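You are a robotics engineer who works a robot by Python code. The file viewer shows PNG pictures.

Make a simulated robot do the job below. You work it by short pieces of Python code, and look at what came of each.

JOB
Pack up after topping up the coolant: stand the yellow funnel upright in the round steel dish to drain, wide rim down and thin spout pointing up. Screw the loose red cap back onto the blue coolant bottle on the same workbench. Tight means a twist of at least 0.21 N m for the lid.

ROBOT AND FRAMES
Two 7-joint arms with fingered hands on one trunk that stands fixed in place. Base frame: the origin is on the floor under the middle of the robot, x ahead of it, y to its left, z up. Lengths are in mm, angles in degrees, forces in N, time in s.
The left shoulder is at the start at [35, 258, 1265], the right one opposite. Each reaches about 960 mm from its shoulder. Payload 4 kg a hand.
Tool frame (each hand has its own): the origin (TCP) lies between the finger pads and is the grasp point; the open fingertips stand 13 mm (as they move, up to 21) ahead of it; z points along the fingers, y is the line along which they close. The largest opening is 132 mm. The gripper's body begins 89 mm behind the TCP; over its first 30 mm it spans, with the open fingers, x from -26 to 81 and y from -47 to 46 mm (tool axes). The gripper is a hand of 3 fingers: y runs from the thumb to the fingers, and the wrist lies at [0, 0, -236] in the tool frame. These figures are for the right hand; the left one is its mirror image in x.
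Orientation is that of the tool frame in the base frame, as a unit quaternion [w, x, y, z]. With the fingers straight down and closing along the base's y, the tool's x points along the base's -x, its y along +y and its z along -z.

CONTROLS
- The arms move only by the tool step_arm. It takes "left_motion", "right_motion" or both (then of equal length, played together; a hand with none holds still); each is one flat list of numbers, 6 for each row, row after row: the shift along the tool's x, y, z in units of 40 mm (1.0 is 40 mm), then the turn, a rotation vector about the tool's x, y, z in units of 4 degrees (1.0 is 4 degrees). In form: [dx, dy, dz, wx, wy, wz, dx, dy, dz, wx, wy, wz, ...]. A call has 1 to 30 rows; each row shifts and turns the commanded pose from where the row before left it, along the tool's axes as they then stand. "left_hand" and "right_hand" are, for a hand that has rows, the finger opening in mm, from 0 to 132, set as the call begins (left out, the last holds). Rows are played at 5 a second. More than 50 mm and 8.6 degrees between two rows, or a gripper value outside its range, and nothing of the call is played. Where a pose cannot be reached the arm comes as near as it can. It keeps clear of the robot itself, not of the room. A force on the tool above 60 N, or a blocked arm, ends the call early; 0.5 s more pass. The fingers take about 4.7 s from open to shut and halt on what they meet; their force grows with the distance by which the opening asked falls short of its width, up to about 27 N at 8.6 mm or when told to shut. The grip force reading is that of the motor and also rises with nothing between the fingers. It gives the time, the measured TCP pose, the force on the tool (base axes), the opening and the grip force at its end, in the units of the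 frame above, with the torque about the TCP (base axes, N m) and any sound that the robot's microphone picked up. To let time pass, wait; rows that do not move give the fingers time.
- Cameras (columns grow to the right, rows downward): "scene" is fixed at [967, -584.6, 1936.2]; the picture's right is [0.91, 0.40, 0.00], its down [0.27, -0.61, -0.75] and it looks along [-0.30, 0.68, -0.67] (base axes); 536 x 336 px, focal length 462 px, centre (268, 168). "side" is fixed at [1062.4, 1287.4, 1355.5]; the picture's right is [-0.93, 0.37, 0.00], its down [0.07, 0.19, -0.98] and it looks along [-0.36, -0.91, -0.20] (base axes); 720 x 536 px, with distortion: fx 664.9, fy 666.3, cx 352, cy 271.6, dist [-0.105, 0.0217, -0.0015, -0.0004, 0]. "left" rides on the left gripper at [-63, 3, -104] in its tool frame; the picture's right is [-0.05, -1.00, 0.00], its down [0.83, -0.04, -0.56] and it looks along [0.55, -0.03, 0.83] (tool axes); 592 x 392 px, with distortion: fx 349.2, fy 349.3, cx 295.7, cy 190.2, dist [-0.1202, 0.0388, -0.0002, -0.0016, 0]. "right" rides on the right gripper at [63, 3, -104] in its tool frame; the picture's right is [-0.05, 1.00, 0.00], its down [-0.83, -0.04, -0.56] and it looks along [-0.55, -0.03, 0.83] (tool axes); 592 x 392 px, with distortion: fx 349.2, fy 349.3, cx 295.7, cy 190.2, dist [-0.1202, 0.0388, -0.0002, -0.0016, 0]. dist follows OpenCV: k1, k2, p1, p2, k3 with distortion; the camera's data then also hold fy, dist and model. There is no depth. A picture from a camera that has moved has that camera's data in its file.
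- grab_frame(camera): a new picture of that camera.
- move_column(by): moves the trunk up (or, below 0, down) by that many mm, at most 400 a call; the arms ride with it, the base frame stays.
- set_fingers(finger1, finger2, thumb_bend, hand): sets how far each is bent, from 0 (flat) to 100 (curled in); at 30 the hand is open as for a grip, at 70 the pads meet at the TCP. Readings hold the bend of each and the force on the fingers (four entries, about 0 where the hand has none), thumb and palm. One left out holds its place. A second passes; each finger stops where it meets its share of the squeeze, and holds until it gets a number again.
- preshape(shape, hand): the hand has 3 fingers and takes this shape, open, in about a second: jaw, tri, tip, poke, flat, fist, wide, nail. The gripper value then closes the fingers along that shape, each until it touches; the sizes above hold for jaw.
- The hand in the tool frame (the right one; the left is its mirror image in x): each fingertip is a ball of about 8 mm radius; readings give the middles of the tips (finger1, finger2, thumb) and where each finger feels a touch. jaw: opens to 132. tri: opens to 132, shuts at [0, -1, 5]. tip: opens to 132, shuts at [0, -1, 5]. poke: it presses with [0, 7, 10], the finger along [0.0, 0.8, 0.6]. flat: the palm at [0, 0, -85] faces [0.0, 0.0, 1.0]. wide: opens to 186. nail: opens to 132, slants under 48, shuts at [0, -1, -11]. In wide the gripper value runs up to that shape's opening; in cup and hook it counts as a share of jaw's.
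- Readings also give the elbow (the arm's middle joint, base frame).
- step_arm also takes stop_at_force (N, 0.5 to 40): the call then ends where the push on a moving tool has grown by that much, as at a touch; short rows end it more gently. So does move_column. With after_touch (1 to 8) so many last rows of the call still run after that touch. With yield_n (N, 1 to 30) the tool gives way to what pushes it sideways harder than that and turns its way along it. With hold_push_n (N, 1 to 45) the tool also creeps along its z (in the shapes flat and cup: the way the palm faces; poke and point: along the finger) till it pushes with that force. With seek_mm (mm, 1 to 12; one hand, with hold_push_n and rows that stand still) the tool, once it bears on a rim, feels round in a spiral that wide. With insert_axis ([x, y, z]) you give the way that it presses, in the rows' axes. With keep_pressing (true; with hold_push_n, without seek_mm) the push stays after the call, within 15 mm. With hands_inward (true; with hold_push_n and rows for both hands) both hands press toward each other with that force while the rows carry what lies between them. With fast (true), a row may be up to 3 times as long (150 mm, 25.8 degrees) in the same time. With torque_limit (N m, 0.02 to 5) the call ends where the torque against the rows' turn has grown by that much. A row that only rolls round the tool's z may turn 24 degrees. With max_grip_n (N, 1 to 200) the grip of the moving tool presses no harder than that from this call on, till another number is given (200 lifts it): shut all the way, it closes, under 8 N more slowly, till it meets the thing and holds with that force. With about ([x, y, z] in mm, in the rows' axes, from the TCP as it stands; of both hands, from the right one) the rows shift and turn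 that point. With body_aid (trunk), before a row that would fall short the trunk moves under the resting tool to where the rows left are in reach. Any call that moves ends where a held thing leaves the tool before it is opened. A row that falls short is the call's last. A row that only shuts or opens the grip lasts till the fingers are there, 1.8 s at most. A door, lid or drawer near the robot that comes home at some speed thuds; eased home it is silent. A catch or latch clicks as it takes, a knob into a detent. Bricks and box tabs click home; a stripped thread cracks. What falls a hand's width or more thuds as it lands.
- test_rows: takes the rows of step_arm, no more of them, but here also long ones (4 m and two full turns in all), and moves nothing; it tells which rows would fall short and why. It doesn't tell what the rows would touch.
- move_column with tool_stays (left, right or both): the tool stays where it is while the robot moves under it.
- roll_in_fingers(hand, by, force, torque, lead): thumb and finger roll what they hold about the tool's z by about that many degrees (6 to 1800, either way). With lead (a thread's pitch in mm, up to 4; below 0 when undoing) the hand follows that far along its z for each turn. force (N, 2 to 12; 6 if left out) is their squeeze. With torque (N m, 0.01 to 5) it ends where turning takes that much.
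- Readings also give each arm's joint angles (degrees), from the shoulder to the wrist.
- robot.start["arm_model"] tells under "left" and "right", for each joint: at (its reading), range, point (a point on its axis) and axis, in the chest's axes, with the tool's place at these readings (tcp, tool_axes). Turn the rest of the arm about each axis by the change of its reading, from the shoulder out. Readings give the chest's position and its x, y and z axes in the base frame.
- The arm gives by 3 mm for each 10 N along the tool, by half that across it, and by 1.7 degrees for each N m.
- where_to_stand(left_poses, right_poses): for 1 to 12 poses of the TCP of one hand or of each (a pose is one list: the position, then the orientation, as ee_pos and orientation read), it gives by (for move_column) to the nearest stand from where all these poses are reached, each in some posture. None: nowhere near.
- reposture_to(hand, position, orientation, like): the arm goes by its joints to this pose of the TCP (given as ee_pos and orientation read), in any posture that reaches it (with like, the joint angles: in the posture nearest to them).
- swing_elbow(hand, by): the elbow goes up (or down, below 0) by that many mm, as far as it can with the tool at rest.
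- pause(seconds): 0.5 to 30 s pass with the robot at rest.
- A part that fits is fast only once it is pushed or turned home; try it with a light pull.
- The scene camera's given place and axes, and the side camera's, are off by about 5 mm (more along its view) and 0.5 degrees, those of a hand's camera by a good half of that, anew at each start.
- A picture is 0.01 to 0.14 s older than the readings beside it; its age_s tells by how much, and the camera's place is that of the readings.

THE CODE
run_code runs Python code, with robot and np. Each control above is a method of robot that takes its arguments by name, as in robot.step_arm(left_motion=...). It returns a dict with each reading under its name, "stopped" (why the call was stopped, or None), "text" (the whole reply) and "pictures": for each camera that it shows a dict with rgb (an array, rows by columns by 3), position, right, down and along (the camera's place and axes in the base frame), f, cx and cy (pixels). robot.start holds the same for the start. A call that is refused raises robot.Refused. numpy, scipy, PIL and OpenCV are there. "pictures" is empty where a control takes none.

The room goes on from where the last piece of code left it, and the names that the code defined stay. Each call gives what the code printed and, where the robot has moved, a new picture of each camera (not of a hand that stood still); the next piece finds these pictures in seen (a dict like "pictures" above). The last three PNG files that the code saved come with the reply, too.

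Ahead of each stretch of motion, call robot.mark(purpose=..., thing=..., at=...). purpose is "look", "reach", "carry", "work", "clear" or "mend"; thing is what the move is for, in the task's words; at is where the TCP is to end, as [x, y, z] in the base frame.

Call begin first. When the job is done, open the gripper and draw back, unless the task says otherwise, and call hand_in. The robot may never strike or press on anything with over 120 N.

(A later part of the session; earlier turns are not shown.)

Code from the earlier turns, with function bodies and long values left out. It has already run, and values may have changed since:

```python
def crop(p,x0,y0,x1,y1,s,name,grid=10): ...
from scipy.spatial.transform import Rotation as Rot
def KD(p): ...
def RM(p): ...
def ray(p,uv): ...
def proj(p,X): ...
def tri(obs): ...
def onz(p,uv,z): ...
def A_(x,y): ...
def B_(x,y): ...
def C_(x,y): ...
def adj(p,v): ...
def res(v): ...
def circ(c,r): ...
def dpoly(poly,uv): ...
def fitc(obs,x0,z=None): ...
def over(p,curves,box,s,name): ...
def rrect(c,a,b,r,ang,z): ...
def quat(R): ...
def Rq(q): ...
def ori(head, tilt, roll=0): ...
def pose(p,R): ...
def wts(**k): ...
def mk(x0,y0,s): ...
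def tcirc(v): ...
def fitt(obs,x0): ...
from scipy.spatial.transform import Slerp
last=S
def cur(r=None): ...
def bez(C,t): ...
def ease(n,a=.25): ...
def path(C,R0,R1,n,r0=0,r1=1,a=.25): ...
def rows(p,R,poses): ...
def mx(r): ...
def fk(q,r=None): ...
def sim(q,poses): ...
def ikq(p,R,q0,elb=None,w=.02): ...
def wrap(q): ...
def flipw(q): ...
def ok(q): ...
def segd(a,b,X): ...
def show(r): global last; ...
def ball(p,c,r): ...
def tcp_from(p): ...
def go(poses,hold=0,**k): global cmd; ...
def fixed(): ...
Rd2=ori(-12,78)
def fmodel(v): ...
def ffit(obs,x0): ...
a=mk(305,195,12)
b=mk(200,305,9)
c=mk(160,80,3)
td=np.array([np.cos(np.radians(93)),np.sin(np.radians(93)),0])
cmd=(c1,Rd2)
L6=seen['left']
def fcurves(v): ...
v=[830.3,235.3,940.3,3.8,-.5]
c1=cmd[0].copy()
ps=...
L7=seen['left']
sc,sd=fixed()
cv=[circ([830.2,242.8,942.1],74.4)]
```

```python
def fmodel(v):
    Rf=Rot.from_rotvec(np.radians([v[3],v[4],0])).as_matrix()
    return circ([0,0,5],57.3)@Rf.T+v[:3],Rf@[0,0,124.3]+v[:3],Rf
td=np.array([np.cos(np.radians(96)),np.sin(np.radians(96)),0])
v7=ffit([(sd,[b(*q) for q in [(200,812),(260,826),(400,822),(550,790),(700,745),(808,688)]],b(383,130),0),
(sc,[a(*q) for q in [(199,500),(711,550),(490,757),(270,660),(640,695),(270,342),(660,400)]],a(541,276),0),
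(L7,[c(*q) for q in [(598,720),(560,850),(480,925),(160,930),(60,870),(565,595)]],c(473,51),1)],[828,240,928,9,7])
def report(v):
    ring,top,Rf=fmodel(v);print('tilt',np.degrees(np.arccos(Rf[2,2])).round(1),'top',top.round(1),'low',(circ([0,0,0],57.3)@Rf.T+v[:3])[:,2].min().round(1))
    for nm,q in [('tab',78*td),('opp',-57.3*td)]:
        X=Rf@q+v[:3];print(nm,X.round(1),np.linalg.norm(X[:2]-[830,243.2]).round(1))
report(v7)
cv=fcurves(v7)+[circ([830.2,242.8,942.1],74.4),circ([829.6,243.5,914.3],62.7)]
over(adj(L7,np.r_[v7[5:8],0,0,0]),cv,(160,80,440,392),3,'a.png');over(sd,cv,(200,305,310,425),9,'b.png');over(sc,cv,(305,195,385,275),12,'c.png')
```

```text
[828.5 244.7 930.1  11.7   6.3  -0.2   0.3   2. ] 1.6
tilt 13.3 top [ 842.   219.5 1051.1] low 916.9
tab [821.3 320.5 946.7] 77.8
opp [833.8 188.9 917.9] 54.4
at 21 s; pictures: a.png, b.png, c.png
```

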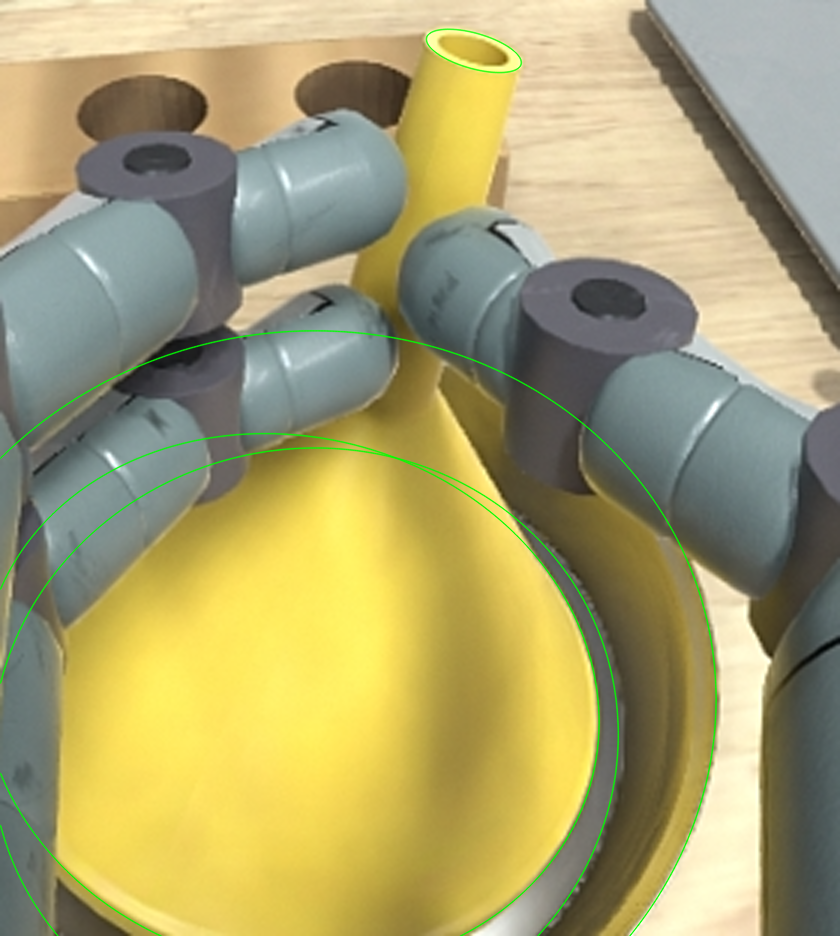

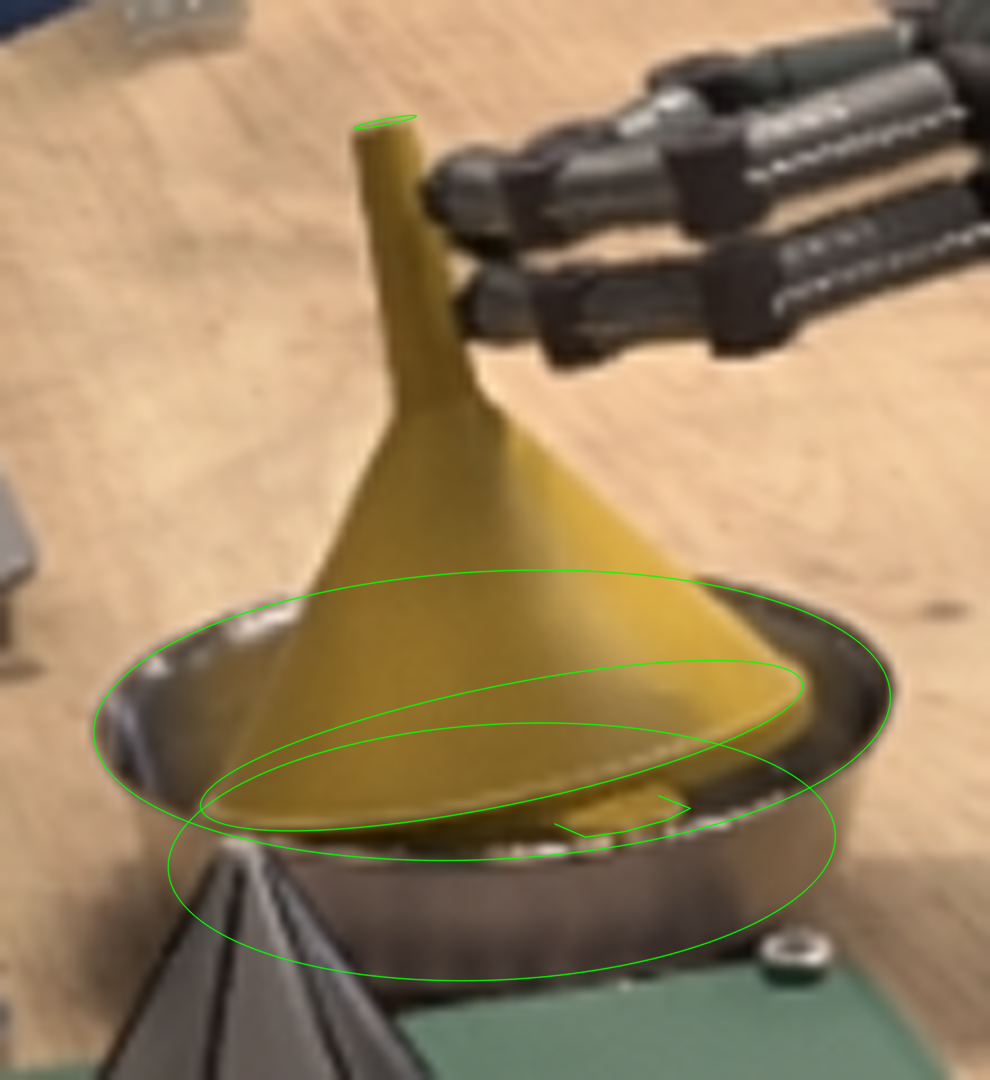

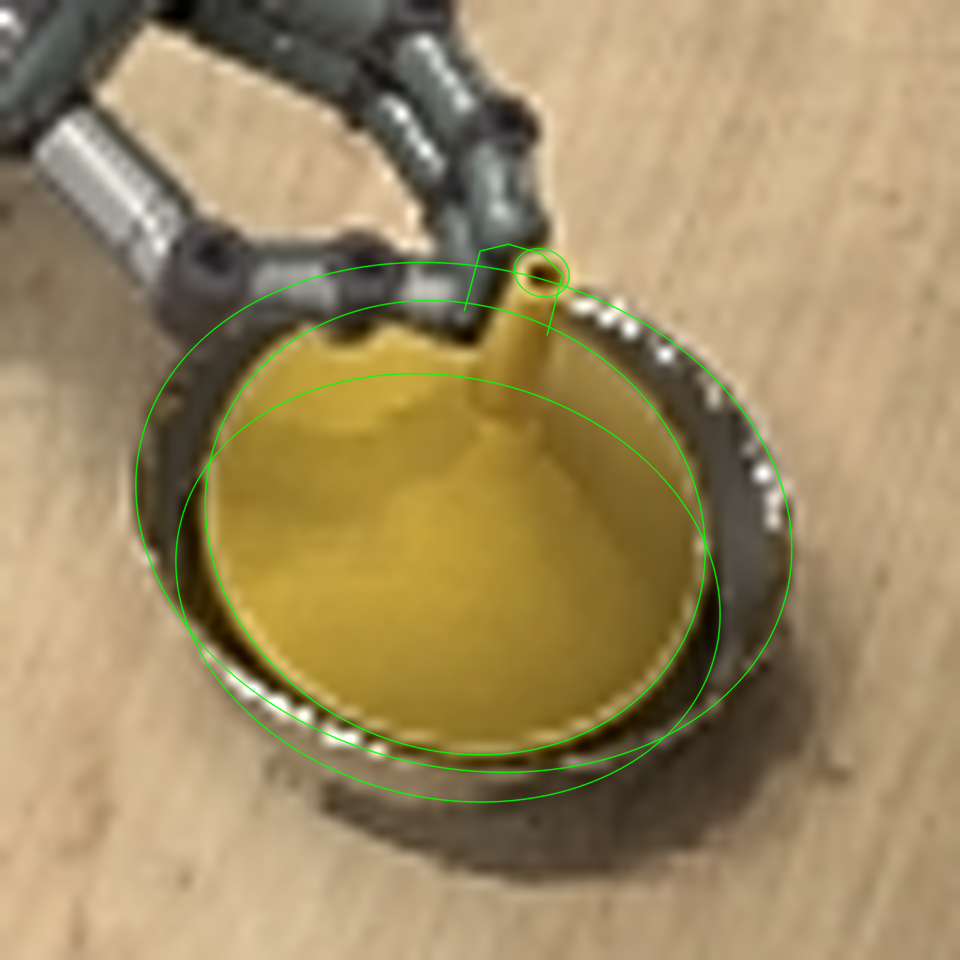

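```python
Rf7=fmodel(v7)[2]
Rh=ori(-14,85)
SPt=np.array([-.3,-.6,3.0])
Rr=Rf7@Rh;Gr=v7[:3]+Rf7@[0,0,100]-Rr@SPt
c1=np.array([823.8,230.4,1029.7]);cmd=(c1,Rd2)
tn=np.cross(td,[0,0,1.])
def fpose(off,z,tilt):
    Rf=Rot.from_rotvec(np.radians(tilt)*tn).as_matrix();cc=np.array([830,243.2,z])+off*td
    R=Rf@Rh;return cc+Rf@[0,0,100]-R@SPt,R
sl=Slerp([0,1],Rot.from_matrix([Rd2,Rr]));d=Gr-c1;fw=Rd2[:,2]*(d@Rd2[:,2]);lat=d-fw
ps=[(c1+lat*s+fw*f,sl(u).as_matrix()) for s,f,u in [(0,0,.1),(.2,0,.3),(.5,.05,.55),(.8,.2,.8),(1,.45,.95),(1,.75,1),(1,.93,1),(1,1,1)]]
print(Gr,fpose(-10.5,942,5)[0])
tx=robot.test_rows(left_motion=rows(*cmd,ps+[fpose(-10.5,942,5),fpose(-10.5,925,5)]))['text'];print(tx)
robot.mark(purpose='mend',thing='yellow funnel',at=Gr.tolist())
if tx.startswith('every'): r=go(ps,left_hand=28)
```

```text
[ 836.5710235   225.66718207 1027.94748485] [ 829.22884091  225.3984026  1041.72122685]
every row is in reach
left fingertips at the last pose, as now bent (base frame): [[835.0, 229.0, 1037.0], [833.0, 231.0, 1013.0], [829.0, 220.0, 1025.0]]
(8, np.float64(4.1), np.float64(2.6))
t 23.0
stopped None
left_ee_pos [836.5, 225.4, 1027.5]
left_orientation [0.617, 0.152, 0.772, -0.008]
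left_force [-0.4, -0.4, 0.1]
left_wrist_torque [0.02, -0.01, -0.03]
left_width 27.0
left_finger_force 0.1
left_finger forces [0.1, 0.1, 0.1, 0.1, 0.0, 0.0]
left_fingertips [[-12.2, 21.8, 6.1], [11.6, 22.4, 5.0], [0.3, -22.9, 3.9]]
left_joint angles [46.8, 30.4, -49.2, 76.4, -4.0, -23.4, 134.8]
left_elbow [254.1, 411.4, 1052.8]
chest position [-0.9, 1.0, 1266.4]
left joints allow a turn about the tool's z of [360.0, -120.0]
err [-0.1 -0.3 -0.4] [ 0.27 -0.06  0.39]
at 23 s; pictures: scene, left, side
```

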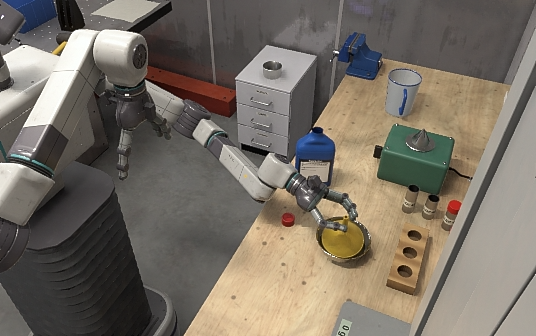

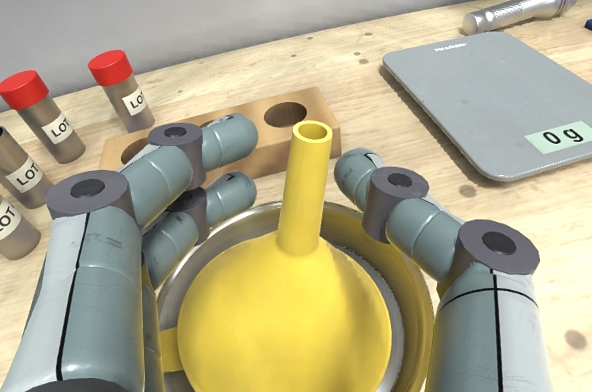

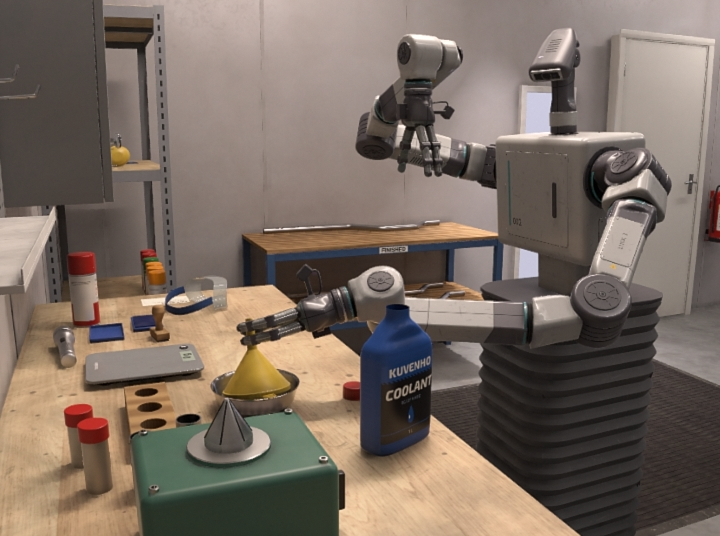

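```python
L8=seen['left'];sc,sd=fixed();r8=last
pc_,Rc_=tcp_from(L8);print(pc_)
tips=np.array(last['left_fingertips'])@Rc_.T+pc_
cv=fcurves(v7)+[circ([830.2,242.8,942.1],74.4),circ([829.6,243.5,914.3],62.7)]
over(L8,cv+[ball(L8,t_,8) for t_ in tips],(140,100,440,392),4,'a.png')
tips=np.array(last['left_fingertips'])@cmd[1].T+cmd[0]
over(sd,cv+[ball(sd,t_,8) for t_ in tips],(200,305,310,425),9,'b.png');over(sc,cv+[ball(sc,t_,8) for t_ in tips],(305,195,385,275),12,'c.png')
```

```text
[ 836.20929084  225.91661195 1028.08442039]
at 23 s; pictures: a.png, b.png, c.png
```

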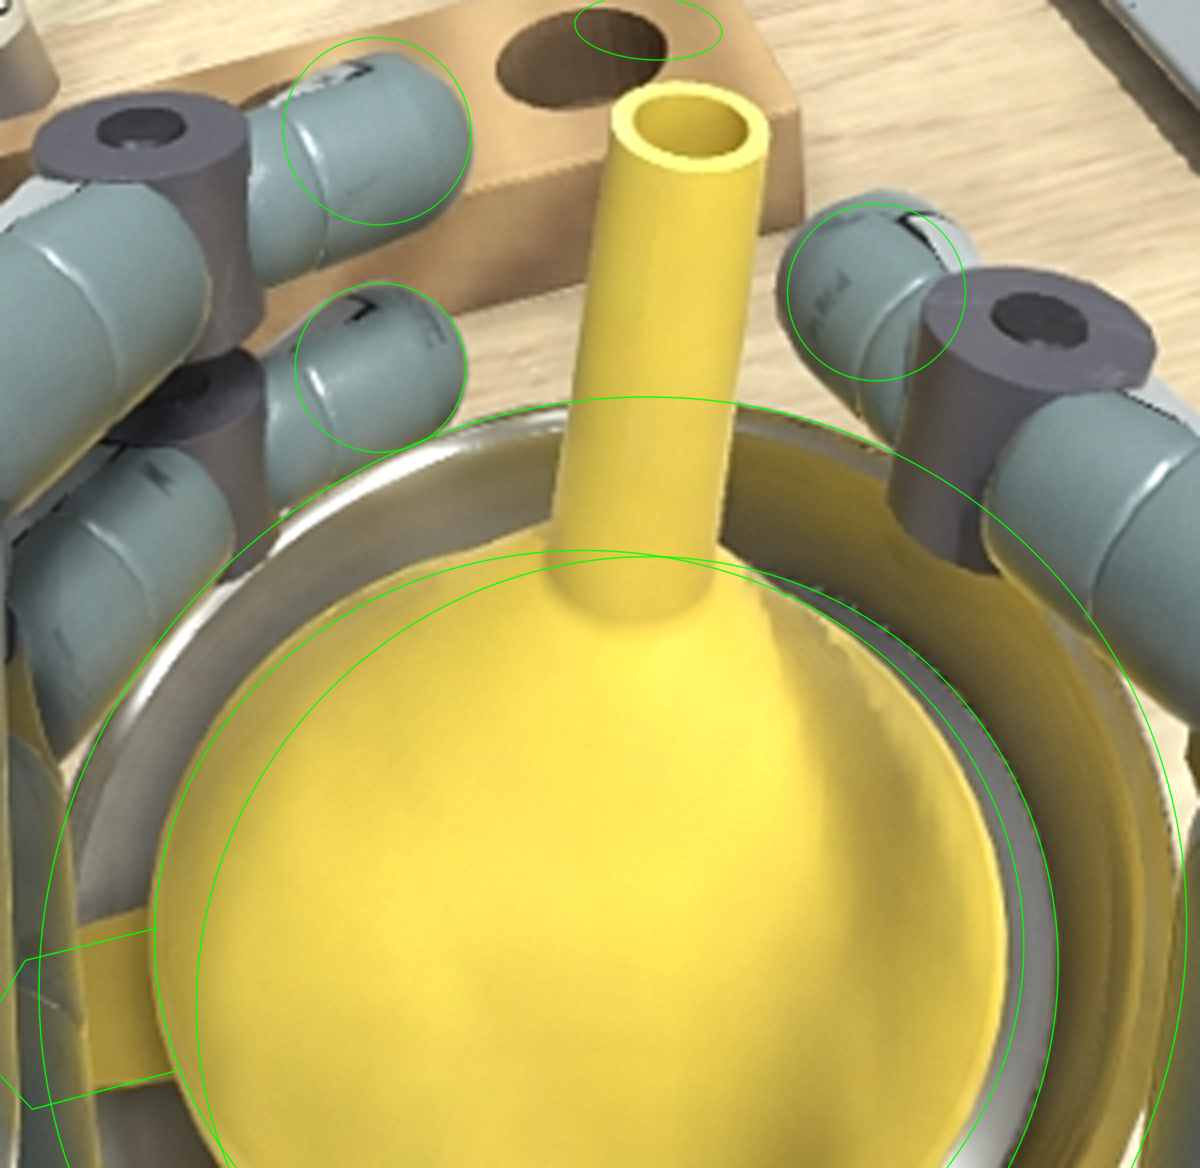

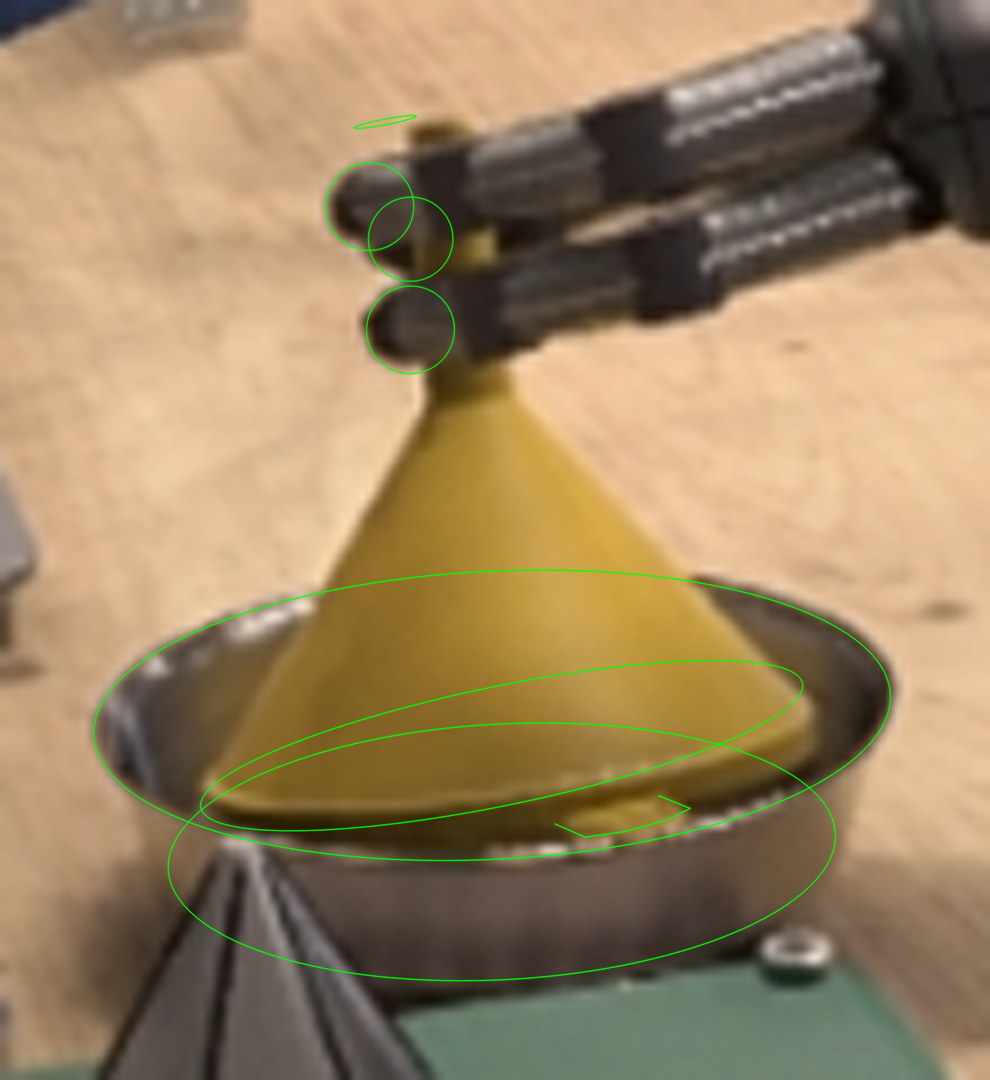

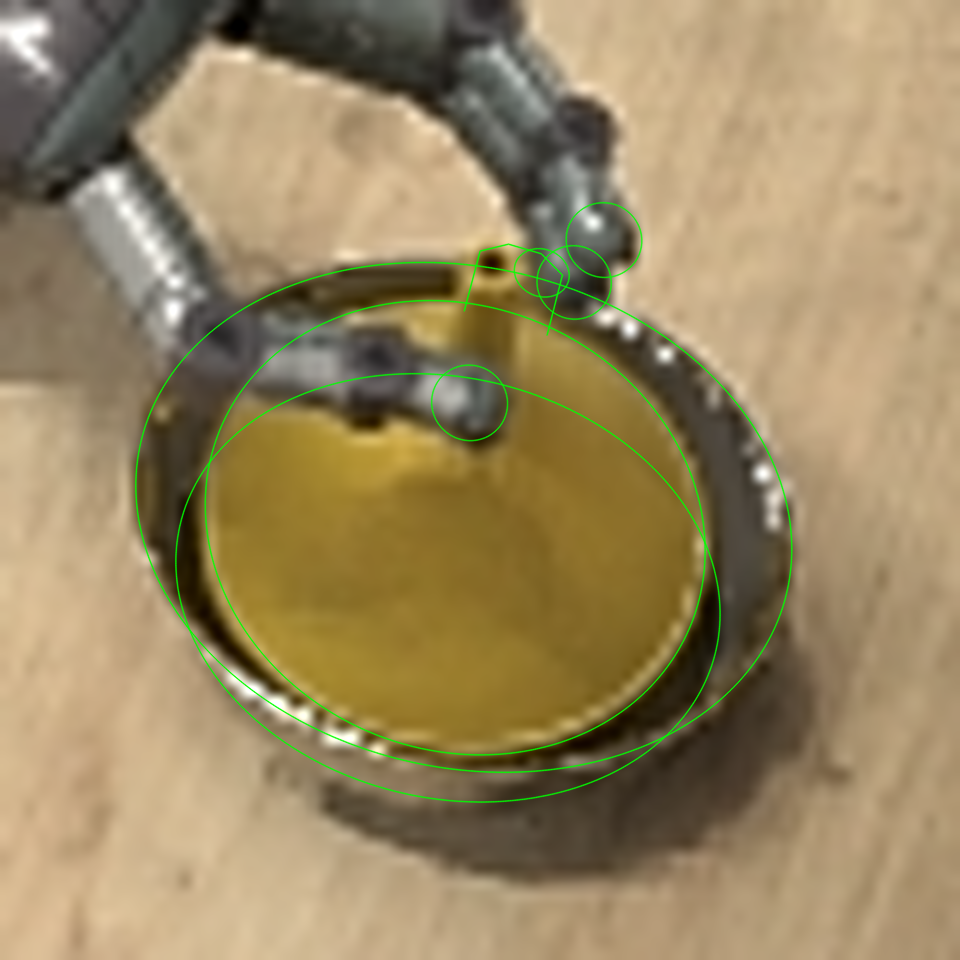

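```python
c8=mk(140,100,4)
v8=ffit([(sd,[b(*q) for q in [(198,782),(260,801),(400,806),(550,789),(700,755),(816,712)]],b(441,131),0),
(sc,[a(*q) for q in [(197,510),(708,550),(480,756),(270,665),(640,690),(660,395)]],a(489,264),0),
(L8,[c8(*q) for q in [(1008,950),(945,1150),(148,920),(215,1150),(260,660),(880,675),(420,565)]],c8(690,126),1)],[828,244,930,12,1])
report(v8)
# the dish's rim in the same hand picture
Lq=adj(L8,np.r_[v8[5:8],0,0,0])
for nm,z,pts in [('outer',942,[(1177,900),(1150,1110),(1120,660),(560,402),(280,512),(110,720),(70,820),(850,437)]),('lip',939,[(1140,900),(1110,1110),(1085,680),(560,440),(300,545),(140,725)]),('floor',914,[(1050,950),(1010,780),(850,607),(1020,1120)])]:
    print(nm,[np.linalg.norm(onz(Lq,c8(*q),z)[:2]-[830,243.2]).round(1) for q in pts])
print('tab',[onz(Lq,c8(*q),942).round(1) for q in [(148,908),(178,1080)]])
```

```text
[828.6 245.6 929.4  12.8   1.1  -0.7  -0.9   2. ] 1.6
tilt 12.8 top [ 830.9  218.1 1050.6] low 916.7
tab [820.6 321.2 946.7] 78.6
opp [834.5 190.  916.7] 53.4
outer [np.float64(75.2), np.float64(75.5), np.float64(77.0), np.float64(76.2), np.float64(76.5), np.float64(74.0), np.float64(73.5), np.float64(75.9)]
lip [np.float64(71.3), np.float64(71.6), np.float64(72.2), np.float64(70.5), np.float64(70.9), np.float64(71.0)]
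floor [np.float64(63.0), np.float64(63.3), np.float64(63.9), np.float64(62.9)]
tab [array([836.1, 302.1, 942. ]), array([812.5, 298.9, 942. ])]
at 23 s; pictures: none, as the robot has not moved
```

```python
td=np.array([np.cos(np.radians(95)),np.sin(np.radians(95)),0]);tn=np.cross(td,[0,0,1.])
Rf8=fmodel(v8)[2]
Rh=ori(-14,84);SPt=np.array([-.3,-.6,3.5])
Rr=Rf8@Rh;Gr=v8[:3]+Rf8@[0,0,100]-Rr@SPt;print(Gr-cmd[0])
robot.mark(purpose='mend',thing='yellow funnel',at=Gr.tolist())
r=go(path([cmd[0],Gr],cmd[1],Rr,3,a=.3),left_hand=22)
r=go([],hold=2,left_hand=0,max_grip_n=12)
```

```text
[-9.3499343  -0.80917286 -0.60924947]
(3, np.float64(4.5), np.float64(2.1))
t 24.0
stopped None
left_ee_pos [828.2, 225.1, 1027.4]
left_orientation [0.642, 0.164, 0.749, 0.004]
left_force [0.1, 0.6, 0.2]
left_wrist_torque [0.01, 0.02, -0.01]
left_width 23.3
left_finger_force 0.1
left_finger forces [0.0, 0.0, 0.0, 0.0, 0.0, 0.0]
left_fingertips [[-12.1, 19.5, 4.9], [11.5, 18.8, 4.9], [-0.2, -20.0, 3.5]]
left_joint angles [42.1, 28.5, -43.9, 76.6, -12.7, -19.9, 135.5]
left_elbow [242.8, 402.0, 1035.7]
chest position [-0.9, 1.0, 1266.4]
left joints allow a turn about the tool's z of [360.0, -120.0]
err [1.  0.2 0.1] [0.43 0.05 0.22]
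(2, np.float64(0.0), np.float64(0.0))
t 25.3
stopped None
left_ee_pos [827.2, 223.0, 1026.3]
left_orientation [0.642, 0.164, 0.749, 0.004]
left_force [-0.2, -0.3, -0.1]
left_wrist_torque [0.01, -0.02, 0.0]
left_width 12.9
left_finger_force 11.9
left_finger forces [4.6, 6.0, 0.0, 0.0, 10.9, 0.1]
left_fingertips [[-11.7, 13.3, 5.7], [11.7, 14.2, 4.9], [0.3, -14.1, 3.7]]
left_joint angles [42.0, 28.4, -43.9, 76.7, -12.8, -20.0, 135.5]
left_elbow [244.1, 399.1, 1034.5]
chest position [-1.0, 0.9, 1266.4]
left_mean force [-0.08, -0.07, 0.24]
left_touch [[-10.5, 7.6, 4.7], [12.2, 8.8, 4.8], [-0.3, -8.2, 3.9]]
right_mean force [0.03, -0.08, -0.22]
left joints allow a turn about the tool's z of [360.0, -120.0]
err [-0.  -1.9 -1. ] [0.43 0.05 0.22]
at 25 s; pictures: scene, left, side
```

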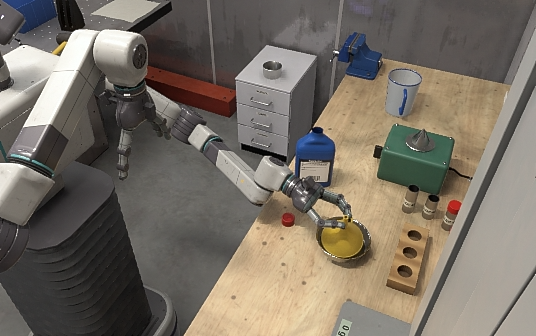

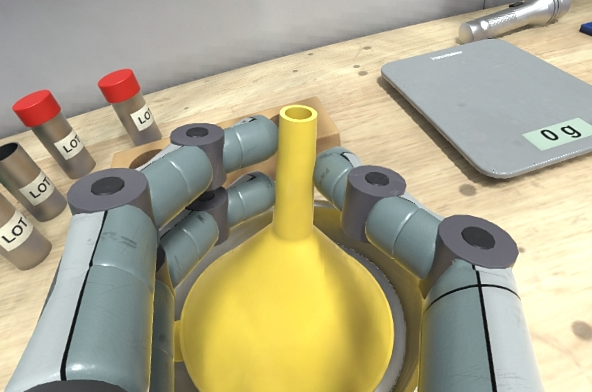

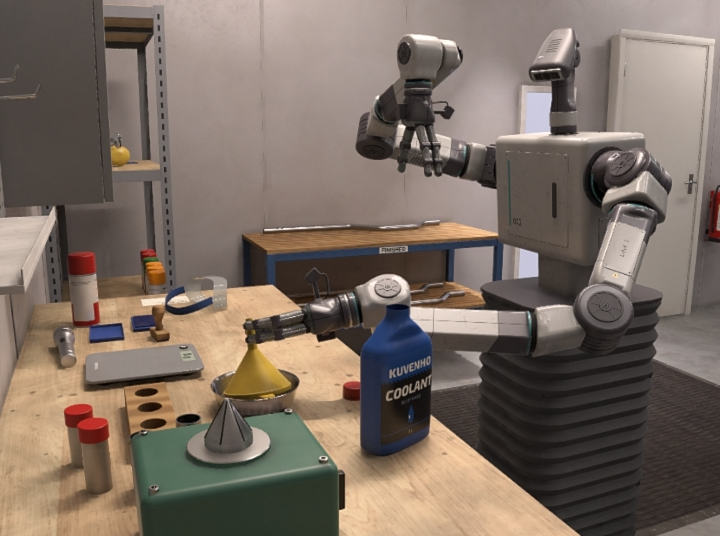

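```python
L9=seen['left'];V9=dict(seen)
pt,Rt=fpose(-11,943,5)
robot.mark(purpose='mend',thing='yellow funnel',at=(pt-[0,0,9]).tolist())
c1,R1=cmd;sl=Slerp([0,1],Rot.from_matrix([R1,Rt]))
ps=[(c1+(pt-c1)*[u,u,s],sl(u).as_matrix()) for s,u in [(.2,0),(.5,.2),(.78,.5),(.95,.82),(1,1)]]
r=go(ps)
```

```text
(5, np.float64(4.7), np.float64(2.5))
t 26.7
stopped None
left_ee_pos [828.2, 224.9, 1043.7]
left_orientation [0.657, 0.118, 0.743, -0.048]
left_force [0.0, 0.6, -0.3]
left_wrist_torque [-0.01, 0.03, -0.02]
left_width 12.9
left_finger_force 12.3
left_finger forces [5.0, 5.9, 0.0, 0.0, 10.9, 0.0]
left_fingertips [[-11.7, 13.3, 5.7], [11.7, 14.2, 4.9], [0.3, -14.1, 3.7]]
left_joint angles [40.6, 26.8, -39.8, 77.3, -11.0, -17.7, 137.8]
left_elbow [240.2, 393.5, 1029.8]
chest position [-0.9, 1.0, 1266.4]
left_touch [[-11.6, 7.8, 4.8], [12.3, 7.9, 4.9], [-0.3, -8.2, 3.8]]
left joints allow a turn about the tool's z of [360.0, -120.0]
err [-0.3 -0.1  0.9] [ 0.07 -0.04  0.22]
at 27 s; pictures: scene, left, side
```

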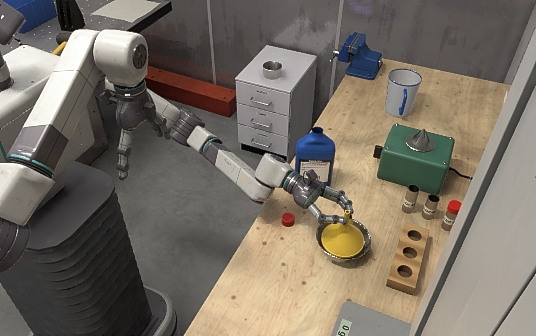

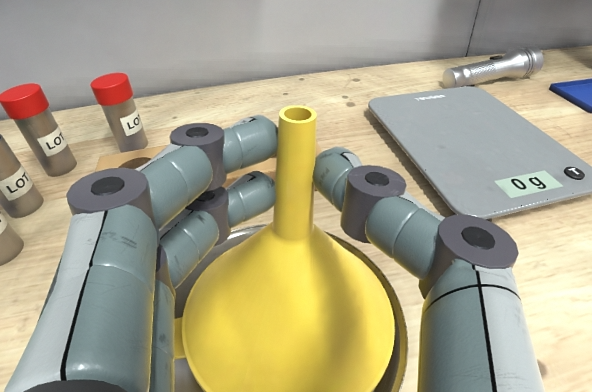

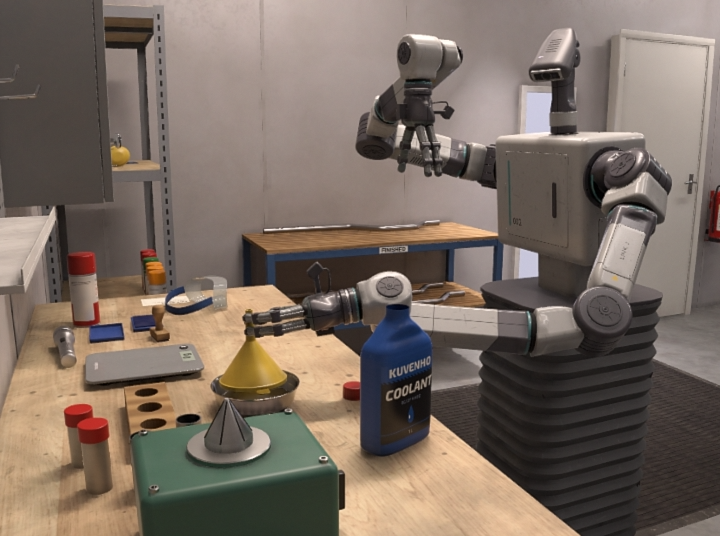

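```python
L10=seen['left'];sc,sd=fixed()
print(tcp_from(L10)[0],cmd[0])
v=np.r_[np.array([830,243.2,943])-11*td,5*tn[:2]]
cv=fcurves(v)+[circ([830.2,242.8,942.1],74.4)]
over(L10,cv,(140,100,440,392),4,'a.png');over(sd,cv,(200,305,310,425),9,'b.png');over(sc,cv,(305,195,385,275),12,'c.png')
```

```text
[ 827.67677457  225.38190625 1043.69966183] [ 828.45670046  224.97895613 1042.83580918]
at 27 s; pictures: a.png, b.png, c.png
```

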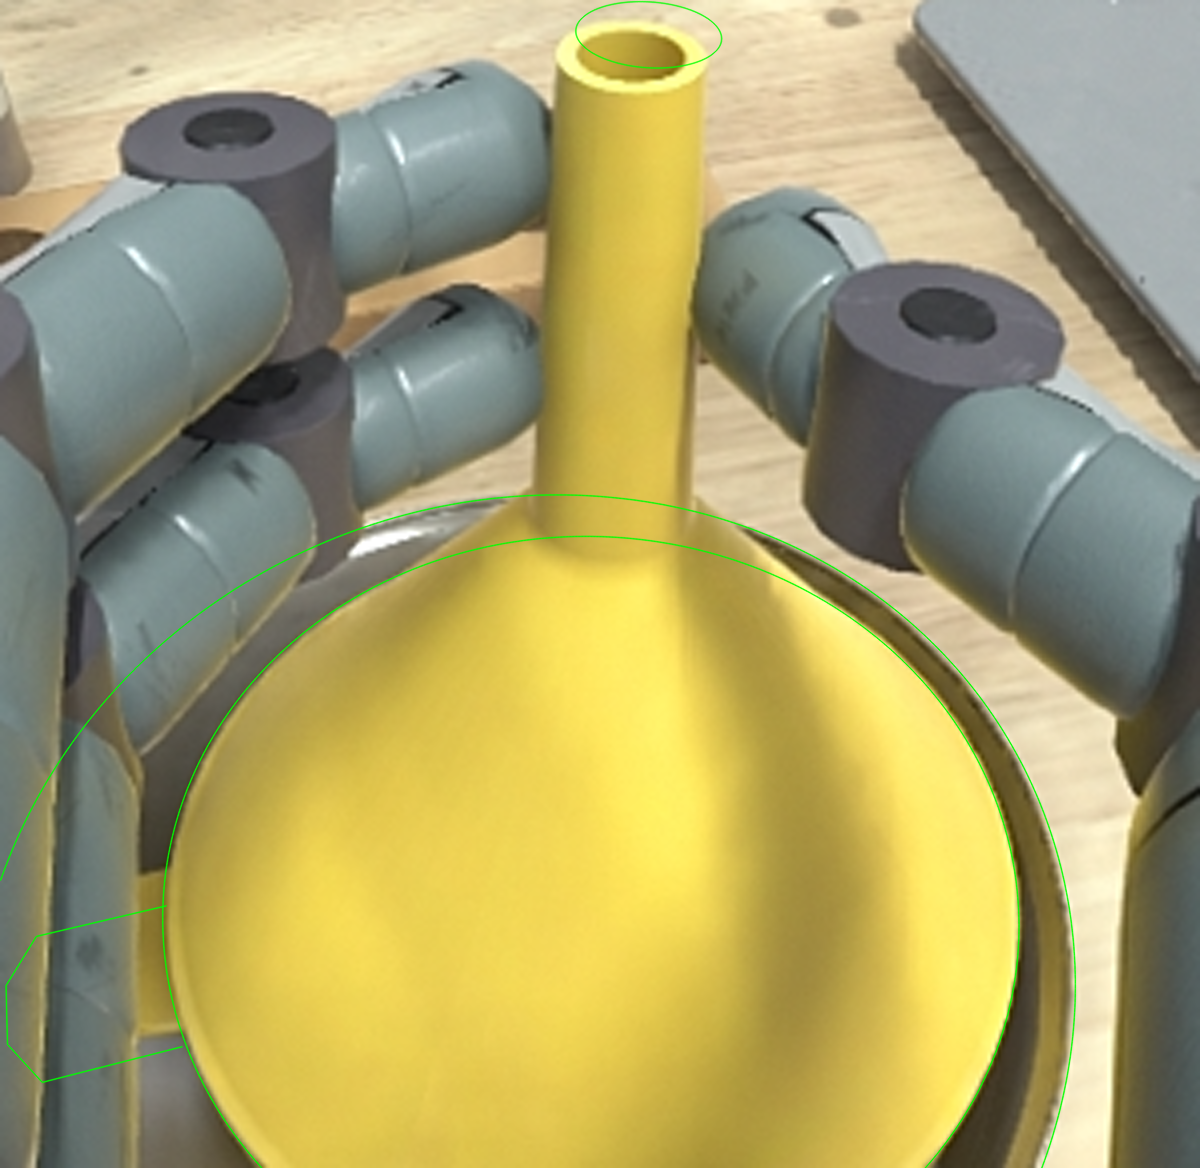

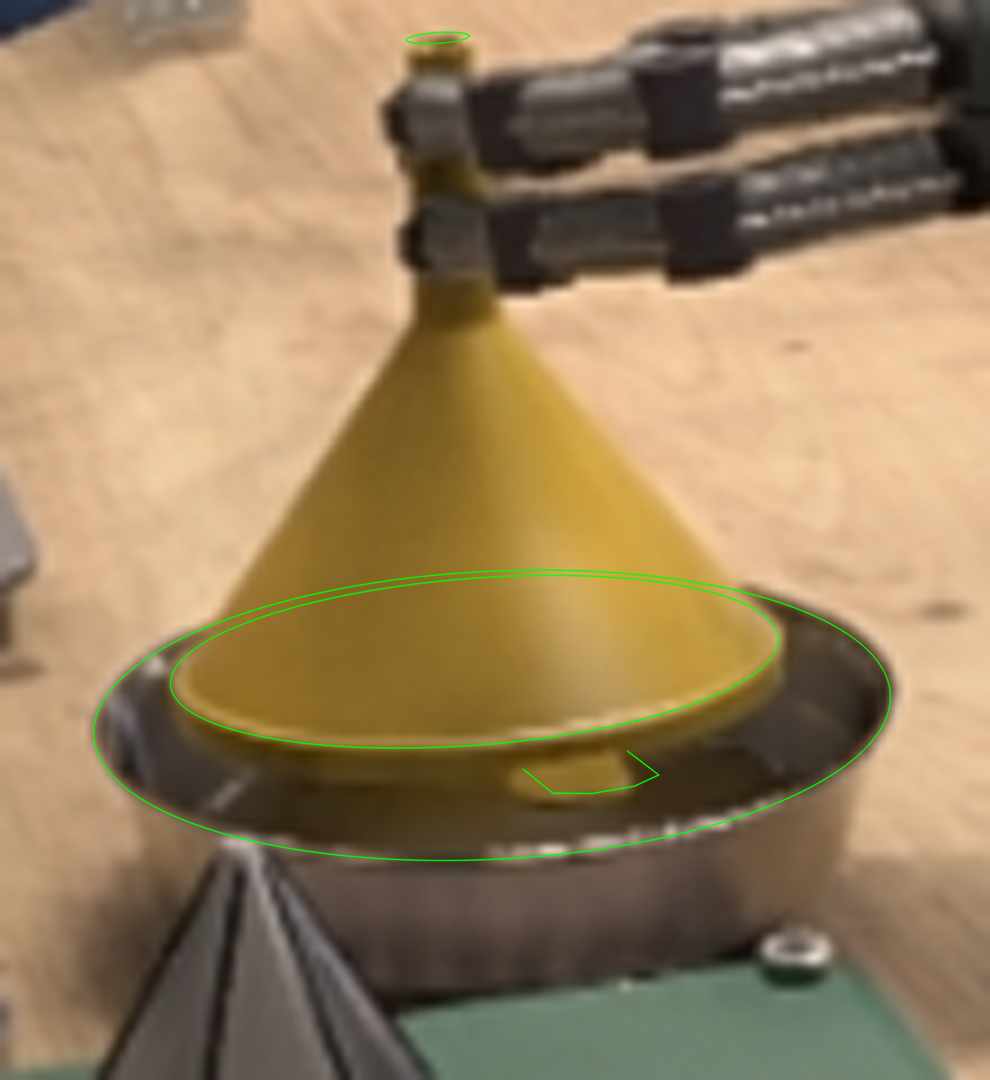

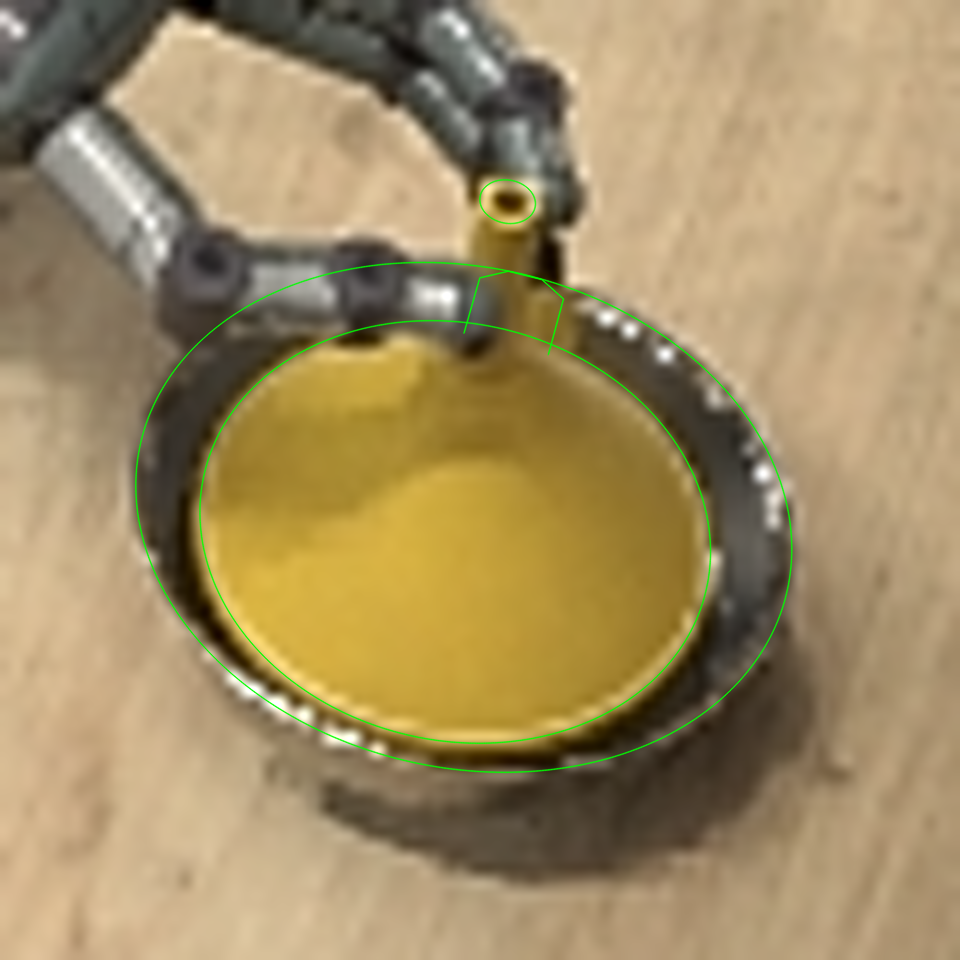

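```python
c1,R1=cmd;c10=c1.copy()
ps=[(c1+[-.5*min(1,z/4),0,-z],R1) for z in np.arange(1.5,19,1.5)]
r=go(ps,stop_at_force=2.2)
print(c1-cur()[0])
```

```text
(12, np.float64(1.5), np.float64(0.0))
t 29.1
stopped stopped in row 10 (left hand): the force on the tool changed by as much as was asked; the commanded pose now lies on the row's line, as far along as the tool got
left_ee_pos [829.1, 223.5, 1032.6]
left_orientation [0.657, 0.12, 0.743, -0.048]
left_force [-0.2, -0.8, 1.8]
left_wrist_torque [0.07, 0.01, -0.02]
left_width 12.9
left_finger_force 12.1
left_finger forces [4.1, 7.4, 0.0, 0.0, 11.1, 0.0]
left_fingertips [[-11.7, 13.3, 5.7], [12.1, 16.1, 5.6], [0.3, -14.1, 3.7]]
left_joint angles [40.2, 26.3, -39.8, 75.7, -14.1, -16.3, 140.2]
left_elbow [237.4, 388.5, 1022.2]
chest position [-0.9, 0.9, 1265.9]
left_touch [[-11.0, 7.9, 5.2], [12.3, 8.9, 4.7], [0.1, -7.9, 3.8]]
left joints allow a turn about the tool's z of [360.0, -120.0]
stopped in row 10 (left hand) the force on the tool changed by as much as was asked; the commanded pose now lies on the row's line, as far along as the tool got
err [ 1.1 -1.5  7.8] [ 0.22 -0.05  0.05]
[-0.64329954  1.47895613 10.23580918]
at 29 s; pictures: scene, left, side
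```

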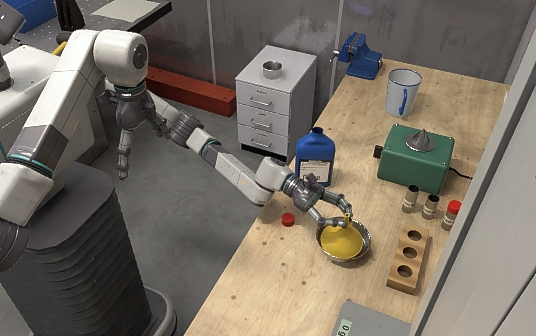

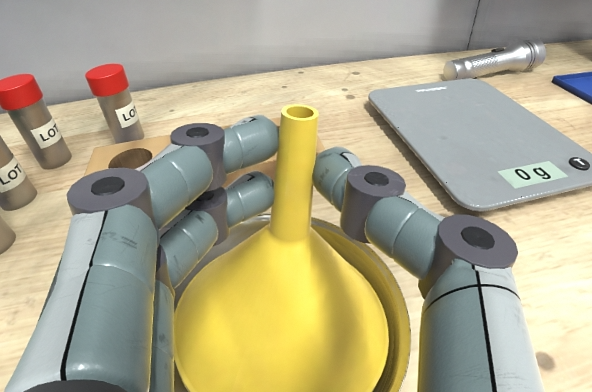

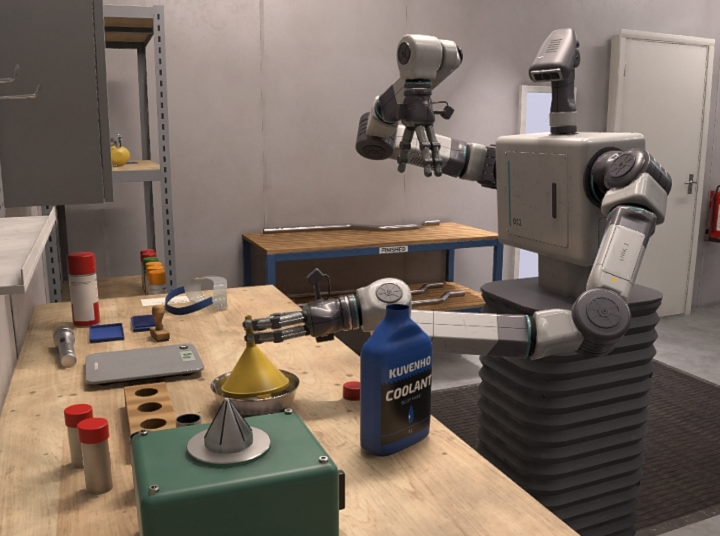

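```python
L11=seen['left'];sc,sd=fixed()
dz=c10[2]+.8-(tcp_from(L11)[0][2]+cur()[0][2])/2;print(tcp_from(L11)[0],dz)
td=np.array([np.cos(np.radians(92)),np.sin(np.radians(92)),0])
v=np.r_[np.array([830,243.2,943-dz])-11*td,5*tn[:2]]
cv=fcurves(v)+[circ([830.2,242.8,942.1],74.4)]
over(L11,cv,(140,100,440,392),4,'a.png');over(sd,cv[:2],(200,305,310,425),9,'b.png');over(sc,cv,(305,195,385,275),12,'c.png')
```

```text
[ 827.8489151   223.57313099 1033.28986715] 10.690875606679583
at 29 s; pictures: a.png, b.png, c.png
```

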